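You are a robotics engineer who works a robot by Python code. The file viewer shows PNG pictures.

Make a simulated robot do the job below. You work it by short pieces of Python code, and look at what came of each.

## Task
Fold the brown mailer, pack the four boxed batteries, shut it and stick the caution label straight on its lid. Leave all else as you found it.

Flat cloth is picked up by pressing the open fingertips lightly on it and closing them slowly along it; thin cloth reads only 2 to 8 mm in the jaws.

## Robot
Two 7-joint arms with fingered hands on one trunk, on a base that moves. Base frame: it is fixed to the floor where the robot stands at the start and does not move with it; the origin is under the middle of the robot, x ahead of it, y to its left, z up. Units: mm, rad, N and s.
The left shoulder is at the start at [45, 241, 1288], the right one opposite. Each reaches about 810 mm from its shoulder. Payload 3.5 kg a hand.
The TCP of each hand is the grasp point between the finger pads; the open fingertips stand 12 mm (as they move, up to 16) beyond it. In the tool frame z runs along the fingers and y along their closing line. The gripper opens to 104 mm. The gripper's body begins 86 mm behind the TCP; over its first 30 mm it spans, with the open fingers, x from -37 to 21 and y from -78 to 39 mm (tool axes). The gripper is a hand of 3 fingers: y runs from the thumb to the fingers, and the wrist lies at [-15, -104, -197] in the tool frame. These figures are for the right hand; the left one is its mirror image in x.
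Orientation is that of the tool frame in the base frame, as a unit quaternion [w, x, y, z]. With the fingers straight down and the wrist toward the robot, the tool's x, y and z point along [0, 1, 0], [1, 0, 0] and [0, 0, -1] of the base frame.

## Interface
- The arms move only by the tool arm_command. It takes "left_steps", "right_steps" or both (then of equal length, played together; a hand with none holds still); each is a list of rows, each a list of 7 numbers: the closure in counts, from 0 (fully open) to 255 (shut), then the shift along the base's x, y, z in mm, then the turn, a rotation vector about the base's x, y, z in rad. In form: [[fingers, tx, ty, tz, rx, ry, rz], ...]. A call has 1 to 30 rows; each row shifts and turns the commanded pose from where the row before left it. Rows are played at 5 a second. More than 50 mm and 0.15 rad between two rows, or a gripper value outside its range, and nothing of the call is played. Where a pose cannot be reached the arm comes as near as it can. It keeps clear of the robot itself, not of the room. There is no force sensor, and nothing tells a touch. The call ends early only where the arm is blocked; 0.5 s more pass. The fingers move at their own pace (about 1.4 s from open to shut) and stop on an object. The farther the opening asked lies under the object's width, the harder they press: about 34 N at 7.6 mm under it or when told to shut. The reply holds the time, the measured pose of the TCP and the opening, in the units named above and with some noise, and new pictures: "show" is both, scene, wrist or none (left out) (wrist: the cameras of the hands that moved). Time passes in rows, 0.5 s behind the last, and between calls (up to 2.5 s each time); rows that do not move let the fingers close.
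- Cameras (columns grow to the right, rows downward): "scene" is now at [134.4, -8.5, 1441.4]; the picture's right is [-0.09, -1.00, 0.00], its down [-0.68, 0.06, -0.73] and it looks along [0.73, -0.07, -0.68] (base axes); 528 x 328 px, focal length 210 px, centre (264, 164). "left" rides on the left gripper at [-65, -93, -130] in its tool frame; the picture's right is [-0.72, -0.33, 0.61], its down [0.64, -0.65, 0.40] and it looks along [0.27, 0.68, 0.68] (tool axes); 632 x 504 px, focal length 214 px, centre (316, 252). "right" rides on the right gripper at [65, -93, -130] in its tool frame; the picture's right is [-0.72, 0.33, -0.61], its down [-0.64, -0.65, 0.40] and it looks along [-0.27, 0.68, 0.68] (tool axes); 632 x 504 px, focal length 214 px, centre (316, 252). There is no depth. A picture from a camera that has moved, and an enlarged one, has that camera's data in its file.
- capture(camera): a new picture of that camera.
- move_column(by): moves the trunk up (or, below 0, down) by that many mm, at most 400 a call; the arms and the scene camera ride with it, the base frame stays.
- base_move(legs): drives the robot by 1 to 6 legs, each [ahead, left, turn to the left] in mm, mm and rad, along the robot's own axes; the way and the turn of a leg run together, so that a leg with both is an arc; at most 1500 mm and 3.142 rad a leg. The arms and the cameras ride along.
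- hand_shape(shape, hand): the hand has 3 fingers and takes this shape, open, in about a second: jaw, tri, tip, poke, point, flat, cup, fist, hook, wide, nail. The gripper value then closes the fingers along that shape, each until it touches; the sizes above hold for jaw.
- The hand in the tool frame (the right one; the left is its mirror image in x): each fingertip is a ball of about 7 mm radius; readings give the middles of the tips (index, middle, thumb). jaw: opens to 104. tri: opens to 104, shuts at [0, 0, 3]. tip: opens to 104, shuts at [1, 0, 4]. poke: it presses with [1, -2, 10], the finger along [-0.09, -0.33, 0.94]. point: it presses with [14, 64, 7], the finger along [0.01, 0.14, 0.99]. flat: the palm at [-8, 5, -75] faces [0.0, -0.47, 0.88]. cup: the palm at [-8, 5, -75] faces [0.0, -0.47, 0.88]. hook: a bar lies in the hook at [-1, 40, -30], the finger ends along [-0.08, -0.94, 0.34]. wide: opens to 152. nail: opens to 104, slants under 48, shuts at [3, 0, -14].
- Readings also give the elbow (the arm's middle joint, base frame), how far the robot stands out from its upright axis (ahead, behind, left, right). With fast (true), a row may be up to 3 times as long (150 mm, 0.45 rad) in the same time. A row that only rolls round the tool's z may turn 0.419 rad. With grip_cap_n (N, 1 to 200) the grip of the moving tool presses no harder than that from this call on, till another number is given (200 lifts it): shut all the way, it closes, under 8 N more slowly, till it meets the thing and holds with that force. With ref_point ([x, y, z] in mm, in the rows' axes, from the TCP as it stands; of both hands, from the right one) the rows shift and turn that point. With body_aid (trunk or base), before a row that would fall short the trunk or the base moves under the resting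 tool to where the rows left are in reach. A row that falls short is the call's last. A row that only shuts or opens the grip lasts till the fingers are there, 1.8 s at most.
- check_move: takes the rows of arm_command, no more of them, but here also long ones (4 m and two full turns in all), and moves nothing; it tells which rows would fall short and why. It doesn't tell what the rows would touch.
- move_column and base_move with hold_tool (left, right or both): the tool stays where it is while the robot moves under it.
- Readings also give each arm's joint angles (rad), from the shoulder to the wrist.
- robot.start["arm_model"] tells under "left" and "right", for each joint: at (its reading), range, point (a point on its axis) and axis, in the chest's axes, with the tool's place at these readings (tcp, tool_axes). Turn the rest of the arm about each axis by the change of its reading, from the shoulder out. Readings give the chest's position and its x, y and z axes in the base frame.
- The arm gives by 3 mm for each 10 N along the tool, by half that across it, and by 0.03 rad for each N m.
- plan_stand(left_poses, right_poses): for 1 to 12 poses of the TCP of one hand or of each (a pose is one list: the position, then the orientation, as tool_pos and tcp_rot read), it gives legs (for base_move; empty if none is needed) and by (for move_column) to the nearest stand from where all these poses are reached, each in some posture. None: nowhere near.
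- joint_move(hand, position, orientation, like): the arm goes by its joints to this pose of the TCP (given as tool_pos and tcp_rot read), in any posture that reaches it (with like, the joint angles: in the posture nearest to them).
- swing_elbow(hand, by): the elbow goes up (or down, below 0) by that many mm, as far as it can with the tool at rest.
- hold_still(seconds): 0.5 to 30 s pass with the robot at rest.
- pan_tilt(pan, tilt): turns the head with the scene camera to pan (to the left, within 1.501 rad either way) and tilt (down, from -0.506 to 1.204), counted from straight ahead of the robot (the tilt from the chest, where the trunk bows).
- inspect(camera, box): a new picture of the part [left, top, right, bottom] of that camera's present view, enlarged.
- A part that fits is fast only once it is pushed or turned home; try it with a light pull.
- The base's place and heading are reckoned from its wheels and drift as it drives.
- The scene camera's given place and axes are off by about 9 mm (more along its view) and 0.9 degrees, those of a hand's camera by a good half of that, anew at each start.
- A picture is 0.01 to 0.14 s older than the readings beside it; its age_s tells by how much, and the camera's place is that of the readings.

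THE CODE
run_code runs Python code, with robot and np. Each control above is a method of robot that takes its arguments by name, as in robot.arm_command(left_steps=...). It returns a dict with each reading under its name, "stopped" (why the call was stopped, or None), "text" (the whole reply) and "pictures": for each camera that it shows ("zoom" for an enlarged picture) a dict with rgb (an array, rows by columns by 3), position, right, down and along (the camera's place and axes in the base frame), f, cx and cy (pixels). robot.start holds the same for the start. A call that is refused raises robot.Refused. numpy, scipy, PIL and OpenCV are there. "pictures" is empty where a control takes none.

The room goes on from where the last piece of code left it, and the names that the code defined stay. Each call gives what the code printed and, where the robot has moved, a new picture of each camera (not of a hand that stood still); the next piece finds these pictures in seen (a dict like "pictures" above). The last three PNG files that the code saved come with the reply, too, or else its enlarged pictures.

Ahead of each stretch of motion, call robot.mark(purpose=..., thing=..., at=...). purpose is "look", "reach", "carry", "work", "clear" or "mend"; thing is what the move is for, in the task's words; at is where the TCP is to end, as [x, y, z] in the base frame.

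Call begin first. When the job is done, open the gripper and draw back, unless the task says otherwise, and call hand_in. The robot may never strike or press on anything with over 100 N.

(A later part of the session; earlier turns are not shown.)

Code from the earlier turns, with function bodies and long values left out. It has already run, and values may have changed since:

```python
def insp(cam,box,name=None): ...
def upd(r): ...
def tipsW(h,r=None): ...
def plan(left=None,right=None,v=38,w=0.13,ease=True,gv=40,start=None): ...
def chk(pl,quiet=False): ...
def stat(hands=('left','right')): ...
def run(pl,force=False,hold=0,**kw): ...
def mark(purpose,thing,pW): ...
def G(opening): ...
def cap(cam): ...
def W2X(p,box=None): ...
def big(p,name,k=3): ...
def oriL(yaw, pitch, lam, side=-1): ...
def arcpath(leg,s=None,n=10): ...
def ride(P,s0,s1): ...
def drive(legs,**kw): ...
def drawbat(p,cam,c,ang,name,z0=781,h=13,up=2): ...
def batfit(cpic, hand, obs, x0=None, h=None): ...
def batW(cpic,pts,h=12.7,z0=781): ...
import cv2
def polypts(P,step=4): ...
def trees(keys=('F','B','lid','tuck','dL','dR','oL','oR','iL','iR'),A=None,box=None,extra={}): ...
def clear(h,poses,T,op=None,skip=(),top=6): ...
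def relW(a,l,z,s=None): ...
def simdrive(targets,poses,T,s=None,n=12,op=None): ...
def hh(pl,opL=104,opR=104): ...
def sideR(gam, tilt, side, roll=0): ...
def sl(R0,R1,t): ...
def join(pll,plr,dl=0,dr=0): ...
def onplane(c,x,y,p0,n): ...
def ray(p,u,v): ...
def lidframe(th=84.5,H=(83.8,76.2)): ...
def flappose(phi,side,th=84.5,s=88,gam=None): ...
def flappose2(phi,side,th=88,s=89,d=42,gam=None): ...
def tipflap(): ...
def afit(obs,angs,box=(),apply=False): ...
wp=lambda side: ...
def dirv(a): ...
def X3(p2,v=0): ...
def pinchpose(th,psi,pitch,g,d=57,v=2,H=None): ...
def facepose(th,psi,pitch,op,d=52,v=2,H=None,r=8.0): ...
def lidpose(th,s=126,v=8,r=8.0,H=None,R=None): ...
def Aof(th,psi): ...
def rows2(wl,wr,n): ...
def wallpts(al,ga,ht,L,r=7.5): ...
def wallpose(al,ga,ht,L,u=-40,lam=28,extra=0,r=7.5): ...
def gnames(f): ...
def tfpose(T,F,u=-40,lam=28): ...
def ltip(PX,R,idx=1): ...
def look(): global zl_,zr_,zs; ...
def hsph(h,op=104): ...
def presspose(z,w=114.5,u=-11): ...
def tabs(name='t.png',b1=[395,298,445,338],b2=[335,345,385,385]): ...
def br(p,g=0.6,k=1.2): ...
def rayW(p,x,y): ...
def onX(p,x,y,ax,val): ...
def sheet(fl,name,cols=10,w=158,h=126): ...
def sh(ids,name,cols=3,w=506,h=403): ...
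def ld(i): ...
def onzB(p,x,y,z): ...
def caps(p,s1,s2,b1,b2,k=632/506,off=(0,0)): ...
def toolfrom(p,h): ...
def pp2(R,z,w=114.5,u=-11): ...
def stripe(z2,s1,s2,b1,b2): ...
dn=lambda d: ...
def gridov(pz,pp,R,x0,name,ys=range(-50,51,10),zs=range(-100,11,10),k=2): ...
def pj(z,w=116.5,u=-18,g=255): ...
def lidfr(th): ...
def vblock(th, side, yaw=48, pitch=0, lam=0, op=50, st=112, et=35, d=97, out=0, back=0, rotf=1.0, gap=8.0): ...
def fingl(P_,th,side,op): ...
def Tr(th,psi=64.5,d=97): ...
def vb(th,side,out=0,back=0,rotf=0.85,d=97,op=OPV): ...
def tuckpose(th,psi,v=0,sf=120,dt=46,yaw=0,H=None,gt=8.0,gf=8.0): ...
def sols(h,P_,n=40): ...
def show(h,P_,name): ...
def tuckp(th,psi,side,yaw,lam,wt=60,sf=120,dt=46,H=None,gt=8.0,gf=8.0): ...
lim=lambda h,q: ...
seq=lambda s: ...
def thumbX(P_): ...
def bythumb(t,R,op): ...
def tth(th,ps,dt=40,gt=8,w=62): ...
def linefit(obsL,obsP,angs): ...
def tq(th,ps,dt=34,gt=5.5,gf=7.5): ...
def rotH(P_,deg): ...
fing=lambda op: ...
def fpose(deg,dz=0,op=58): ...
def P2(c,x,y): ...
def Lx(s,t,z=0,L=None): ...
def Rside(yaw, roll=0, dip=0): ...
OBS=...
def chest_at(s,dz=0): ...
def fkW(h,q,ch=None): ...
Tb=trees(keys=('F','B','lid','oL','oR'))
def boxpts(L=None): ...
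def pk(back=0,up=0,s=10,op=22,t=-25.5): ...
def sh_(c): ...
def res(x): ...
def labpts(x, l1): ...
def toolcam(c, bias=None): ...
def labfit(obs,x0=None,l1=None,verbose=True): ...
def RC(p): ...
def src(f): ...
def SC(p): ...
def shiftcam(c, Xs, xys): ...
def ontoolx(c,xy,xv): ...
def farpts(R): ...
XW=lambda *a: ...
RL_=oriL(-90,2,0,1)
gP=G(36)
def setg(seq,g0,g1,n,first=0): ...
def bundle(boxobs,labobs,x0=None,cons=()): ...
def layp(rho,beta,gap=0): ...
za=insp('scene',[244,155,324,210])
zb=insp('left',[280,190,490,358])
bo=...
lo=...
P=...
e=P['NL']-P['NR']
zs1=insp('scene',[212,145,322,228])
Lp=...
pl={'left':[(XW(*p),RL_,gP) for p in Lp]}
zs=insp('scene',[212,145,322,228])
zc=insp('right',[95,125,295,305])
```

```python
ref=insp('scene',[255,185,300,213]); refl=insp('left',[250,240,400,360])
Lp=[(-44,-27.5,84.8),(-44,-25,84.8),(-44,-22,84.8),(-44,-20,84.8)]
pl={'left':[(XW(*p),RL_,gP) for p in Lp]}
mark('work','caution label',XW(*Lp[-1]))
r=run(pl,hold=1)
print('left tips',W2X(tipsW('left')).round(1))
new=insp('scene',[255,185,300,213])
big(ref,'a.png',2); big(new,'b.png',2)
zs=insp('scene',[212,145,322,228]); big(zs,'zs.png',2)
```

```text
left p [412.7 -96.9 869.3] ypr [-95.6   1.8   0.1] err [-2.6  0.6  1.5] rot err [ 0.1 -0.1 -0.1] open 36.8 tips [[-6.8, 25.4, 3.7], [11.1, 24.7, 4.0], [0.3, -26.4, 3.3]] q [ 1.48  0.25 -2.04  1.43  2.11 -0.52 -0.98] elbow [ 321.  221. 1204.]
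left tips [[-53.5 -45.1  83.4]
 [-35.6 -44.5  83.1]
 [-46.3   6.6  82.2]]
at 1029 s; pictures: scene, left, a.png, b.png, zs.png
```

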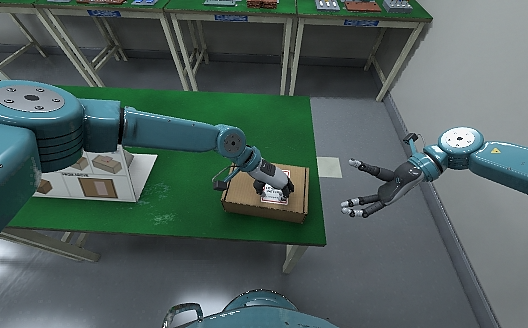

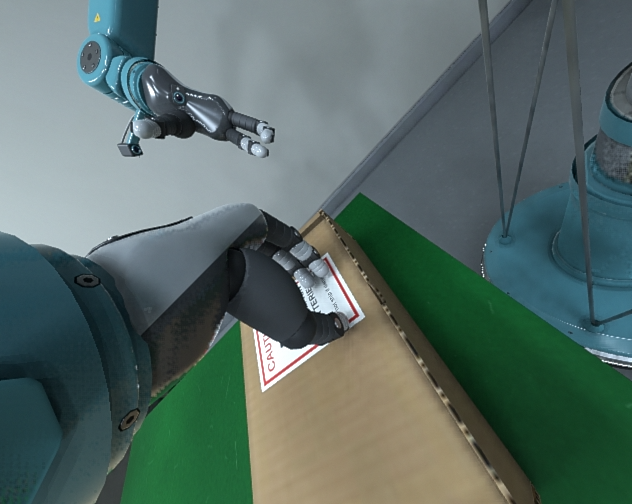

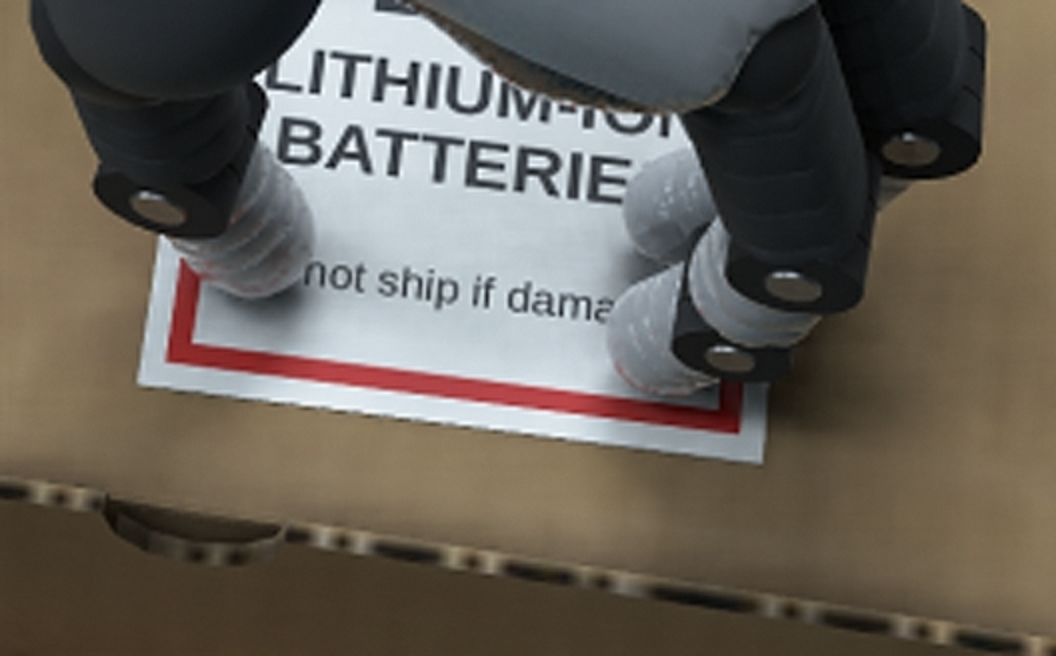

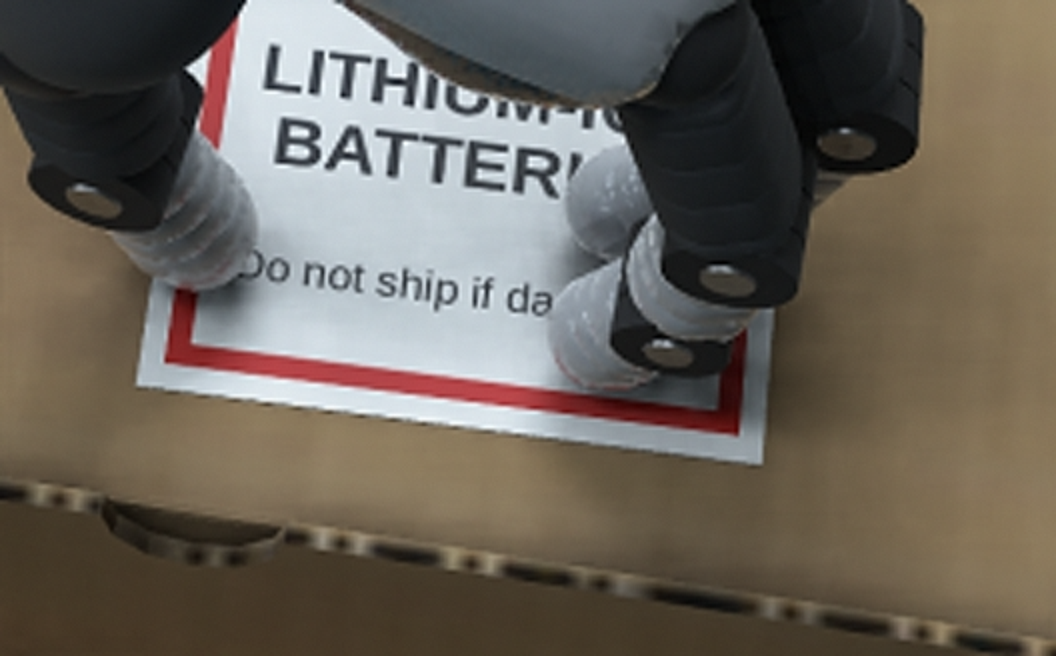

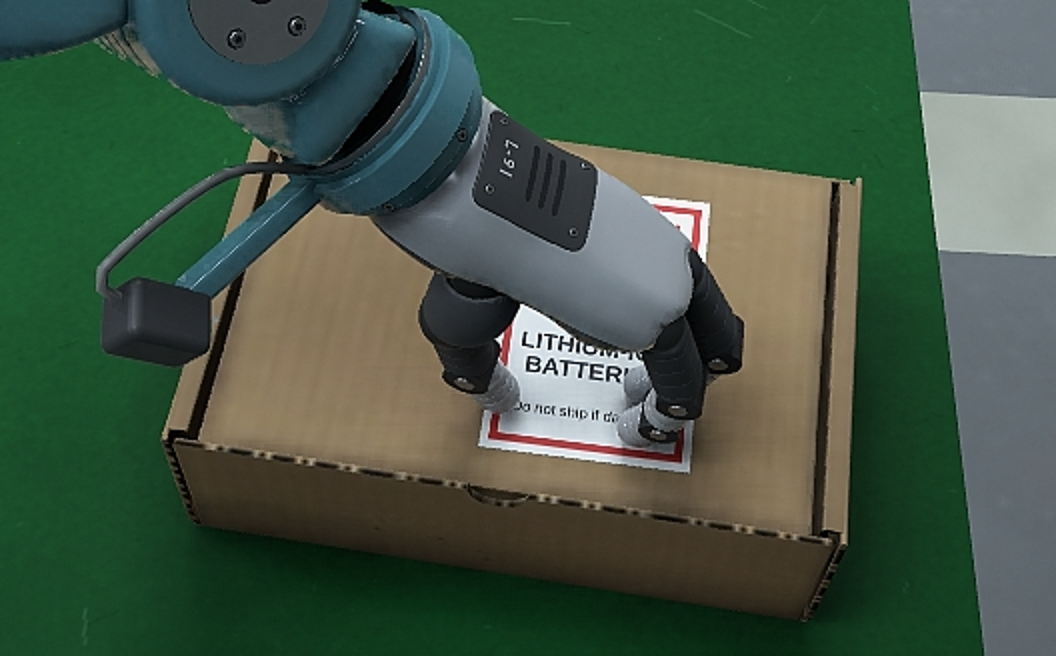

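```python
gS=G(8)
Lp=[(-43,-20,92,gP),(-33,-22,99,gP+22),(-16,-25,100,gP+44),(-4,-27,96,gS),(-3,-27,89,gS),(-3,-27,84,gS),(-3,-27,81,gS),(-3,-27,81,gS),(-3,-27,81,gS)]
print(gP,gS)
pl={'left':[(XW(*p[:3]),RL_,p[3]) for p in Lp]}
mark('work','caution label',XW(*Lp[-1][:3]))
r=run(pl)
print('left tips',W2X(tipsW('left')).round(1))
zs=insp('scene',[212,145,322,228]); big(zs,'zs1.png',2)
pend=XW(-45,175,200); Rend=oriL(-65,12,-8,1)
pl1={'left':[(XW(-3,-27,90),RL_,gS),(XW(-4,-24,106),RL_,gS)]}
pl2=plan(left=[(XW(-12,10,140),RL_,gS),(pend,Rend,gS)],v=34,w=0.1,ease=True,start={'left':pl1['left'][-1]})
pl2['left']=setg(pl2['left'],gS,0,len(pl2['left'])-1,0)
pl={'left':pl1['left']+pl2['left']}
print(len(pl['left']),clear('left',pl['left'][2:],{**Tb,**OBS},top=4)); print(clear('left',pl['left'],OBS,top=3)); chk(pl)
```

```text
166.73076923076923 235.3846153846154
left p [ 454.7 -110.3  867.8] ypr [-95.7   2.2   0.1] err [-0.8 -1.9  3.8] rot err [-0.2 -0.1 -0.2] open 7.6 tips [[-5.3, 6.7, 2.5], [11.0, 7.8, 3.8], [-1.0, -5.8, 1.2]] q [ 1.4   0.17 -1.91  1.17  2.15 -0.67 -1.11] elbow [ 319.  194. 1185.]
left tips [[ -8.9 -35.7  82.5]
 [  7.4 -36.9  81.3]
 [ -4.6 -23.2  83.4]]
11 [(32.6, 0, ('tipT', 'lid')), (32.7, 0, ('tipI', 'lid')), (32.7, 0, ('tipM', 'lid')), (45.3, 0, ('f1', 'lid'))]
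[(135.9, 10, ('wrist', 'board')), (153.7, 10, ('body2', 'board')), (176.3, 10, ('body', 'board'))]
check: every row is in reach
left fingertips at the last pose, as now bent (base frame): [[565.0, -389.0, 983.0], [580.0, -382.0, 981.0], [563.0, -377.0, 982.0]]
at 1032 s; pictures: scene, left, zs1.png
```

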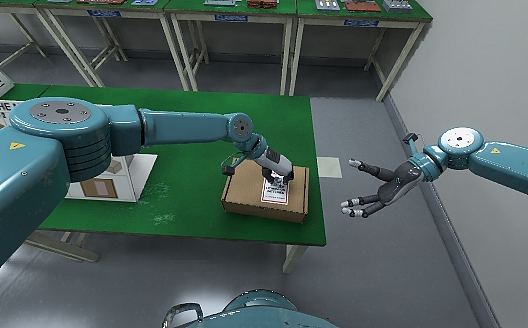

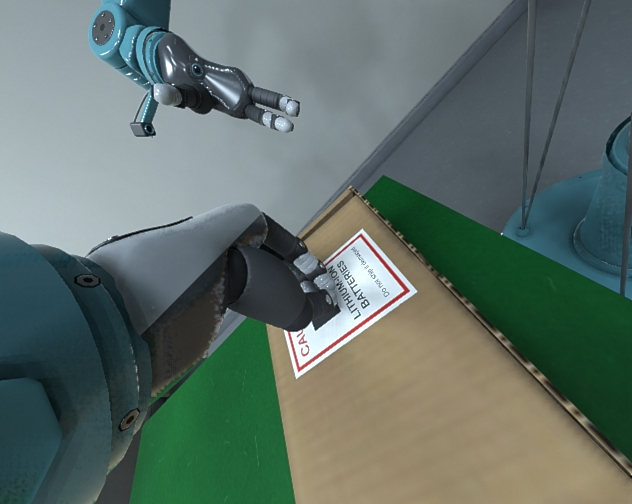

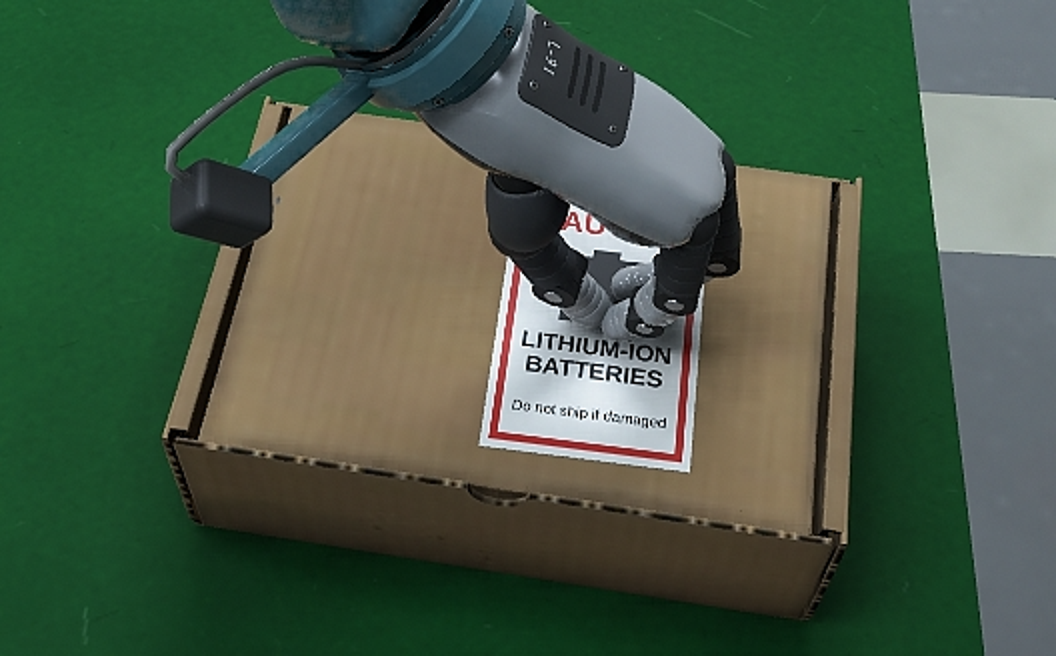

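```python
mark('clear','caution label',pend)
r=run(pl,hold=1)
zs=insp('scene',[212,145,322,228]); big(zs,'zs.png',2)
zc=insp('right',[95,125,295,305]); big(zc,'zr.png',2)
pl_=cap('left'); big(pl_,'l.png',2)
```

```text
left p [432.5  96.8 983.7] ypr [-72.4  12.3  -7.9] err [-0.5  0.1  0.7] rot err [-0.2  0.  -0.2] open 96.6 tips [[-5.6, 57.9, 3.4], [11.3, 59.1, 4.1], [-0.1, -59.3, 2.2]] q [ 1.58  0.96 -1.88  1.73  2.34 -0.66 -1.04] elbow [ 210.  396. 1246.]
at 1035 s; pictures: scene, left, zs.png, zr.png, l.png
```

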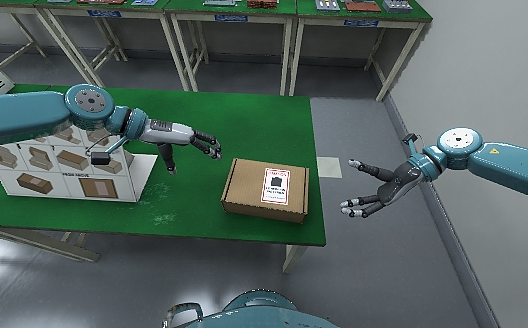

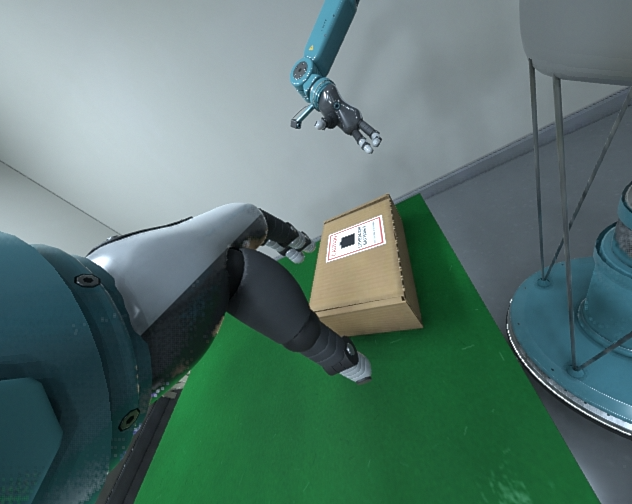

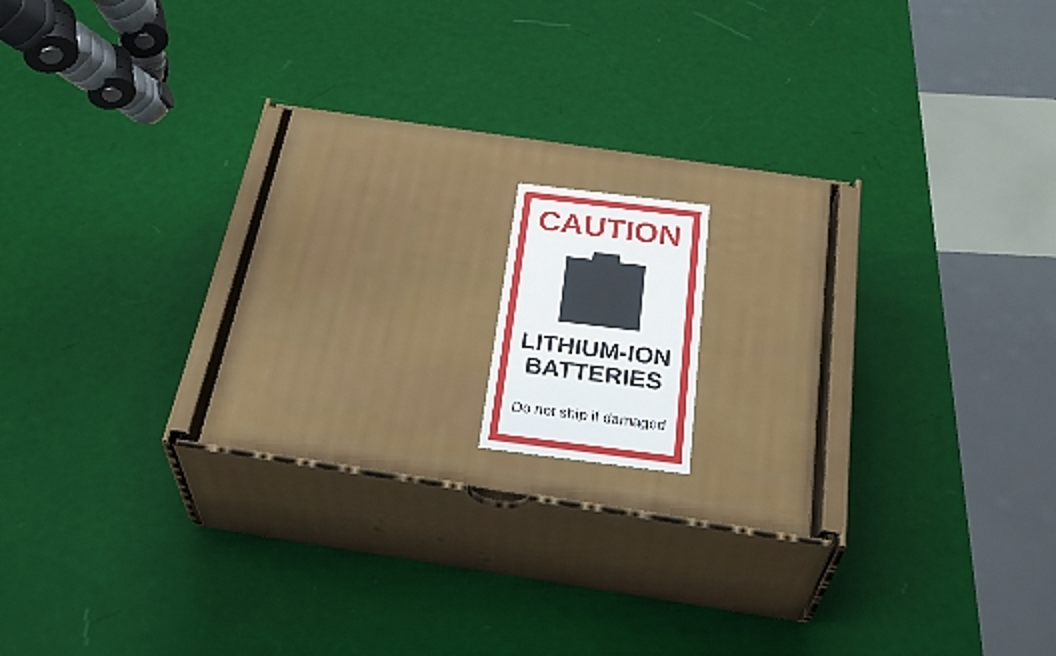

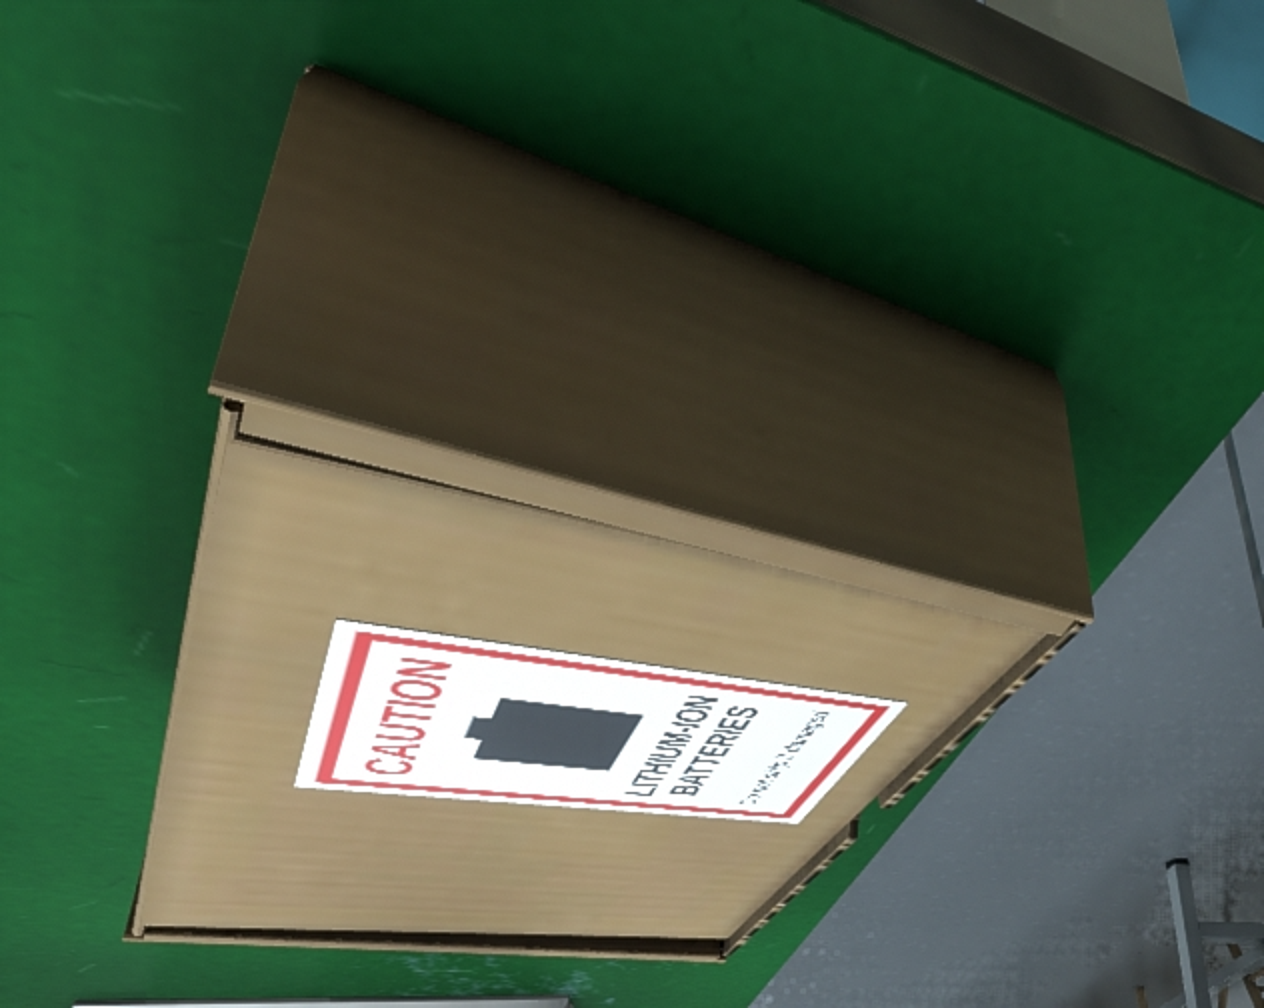

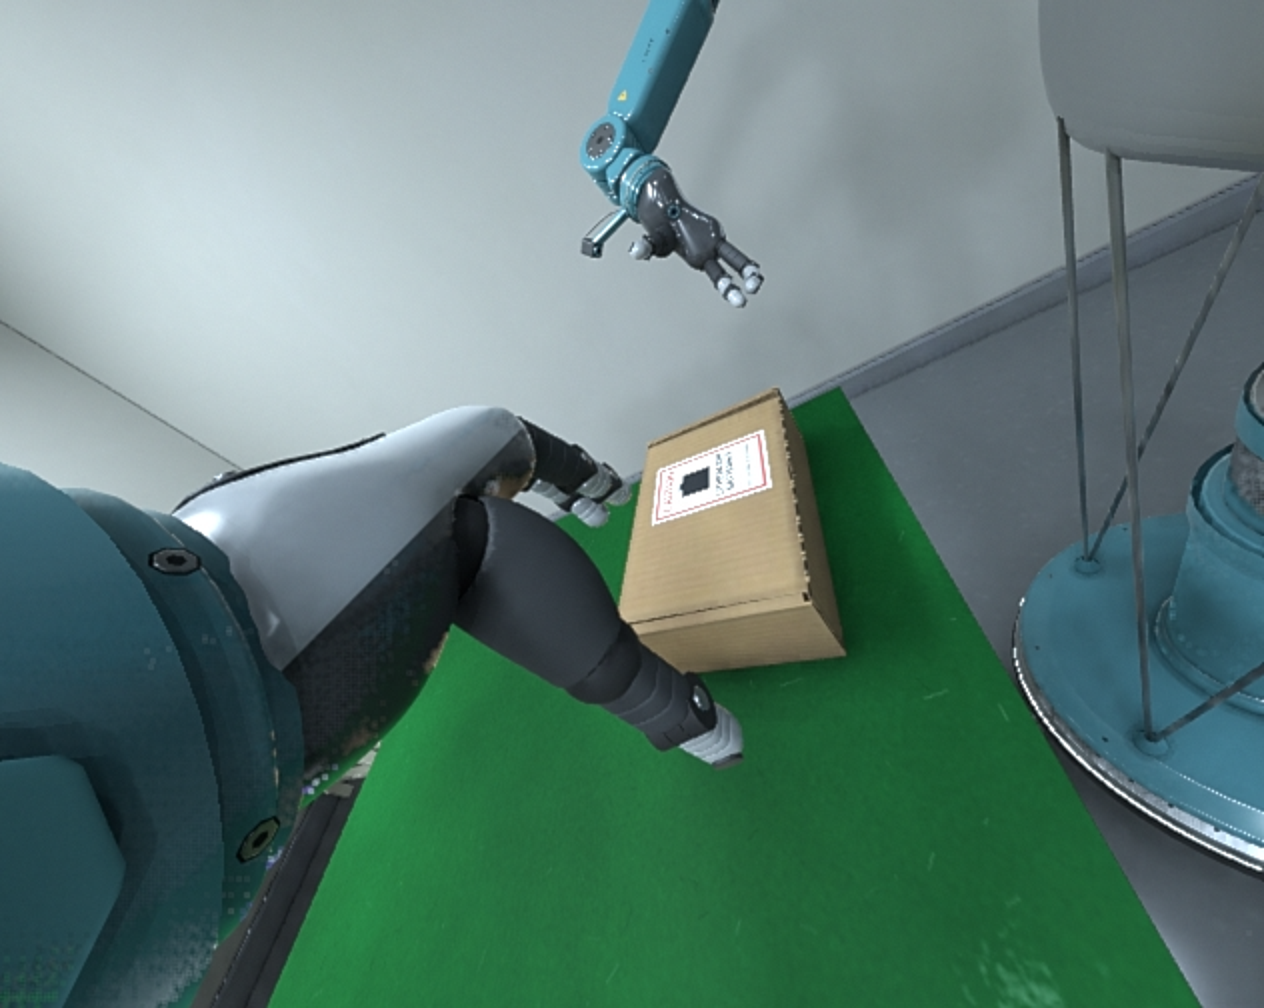

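```python
bo=[('scene',zs,(267,99),'BL'),('scene',zs,(861,180),'BR'),('scene',zs,(163,440),'FL'),('scene',zs,(847,545),'FR'),('scene',zs,(193,524),'fl'),('scene',zs,(808,622),'fr'),
    ('right',zc,(208,392),'BR'),('right',zc,(122,939),'BL'),('right',zc,(1093,619),'FR'),('right',zc,(724,961),'FL'),('right',zc,(309,66),'br'),('right',zc,(1056,369),'fr')]
lo=[('scene',zs,(517,182),'FL'),('scene',zs,(710,204),'FR'),('scene',zs,(478,448),'NL'),('scene',zs,(690,474),'NR'),
    ('right',zc,(335,619),'FR'),('right',zc,(294,787),'FL'),('right',zc,(907,702),'NR'),('right',zc,(799,824),'NL')]
P=bundle(bo,lo,x0={'FL':(57,18,78),'FR':(57,-58,78),'NL':(-57,18,76),'NR':(-57,-58,76)})
print('centre',np.mean(list(P.values()),0).round(1))
for a,b in (('FL','NL'),('FR','NR')): e=P[a]-P[b]; print('yaw',np.degrees(np.arctan2(e[1],e[0])).round(2),'len',np.linalg.norm(e).round(1))
r=upd(robot.hold_still(seconds=2)); stat()
zs3=insp('scene',[212,145,322,228]); big(zs3,'zs.png',2)
d=np.abs(cv2.GaussianBlur(zs3['rgb'].astype('float32'),(5,5),0)-cv2.GaussianBlur(zs['rgb'].astype('float32'),(5,5),0)).mean(2); print('diff on box',d[40:320,100:440].mean().round(2),d[40:320,100:440].max().round(1))
zl=insp('left',[300,185,440,345]); big(zl,'zl.png',2)
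```

```text
rms 0.52 max 1.4 {'right': [-0.144, -0.262, -4.978, -0.003, 0.006, 0.001], 'scene': [-1.387, -0.21, 0.844, 0.002, 0.001, 0.001]}
FL [53.8 13.9 78.9]
FR [ 55.9 -63.5  79. ]
NL [-61.6  10.2  75.5]
NR [-59.  -66.8  75.3]
centre [ -2.7 -26.5  77.2]
yaw 1.85 len 115.5
yaw 1.65 len 115.1
left p [432.6  96.7 983.5] ypr [-72.4  12.2  -7.9] err [-0.4  0.   0.5] rot err [-0.1  0.  -0.3] open 98.5 tips [[-5.6, 57.9, 3.4], [11.3, 59.1, 4.1], [-1.1, -59.5, 3.5]] q [ 1.58  0.96 -1.88  1.72  2.34 -0.66 -1.03] elbow [ 210.  396. 1246.]
right p [ 397.3 -275.8  972.2] ypr [-95.4 -85.  -35. ] err [ 0.2  0.7 -0.8] rot err [ 0.  -0.   0.1] open 101.2 tips [[5.7, 53.9, 4.0], [-11.5, 58.7, 4.1], [-0.5, -60.0, 2.8]] q [ 1.07  1.16 -1.44  1.63 -0.76  1.2  -1.05] elbow [ 208. -581. 1196.]
diff on box 0.38 9.0
at 1037 s; pictures: scene, zs.png, zl.png
```

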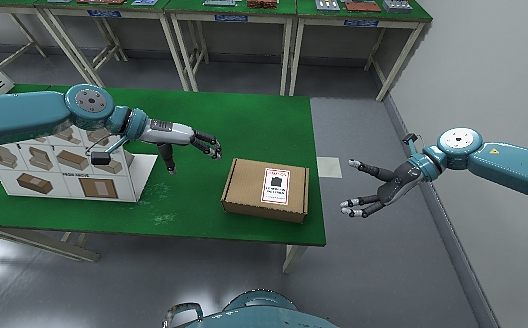

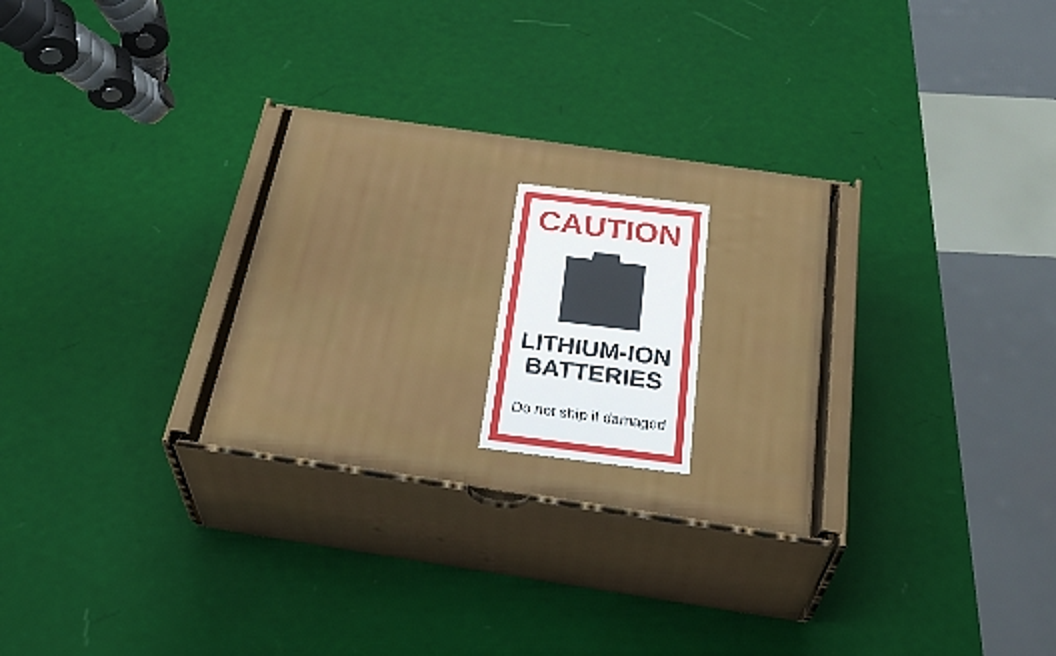

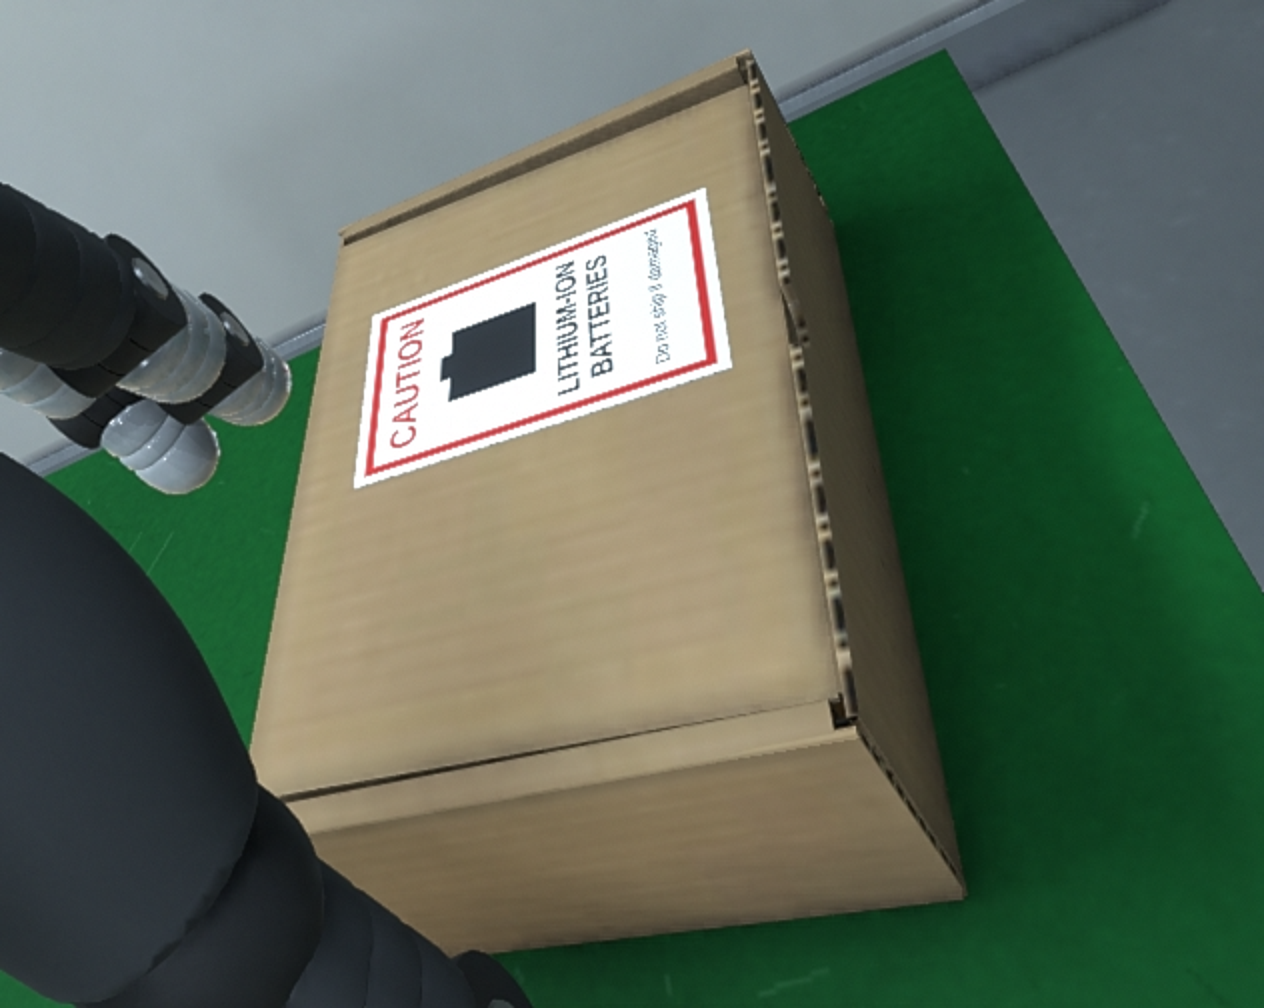

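Request:
hand_in()

```text
Handed in.
```

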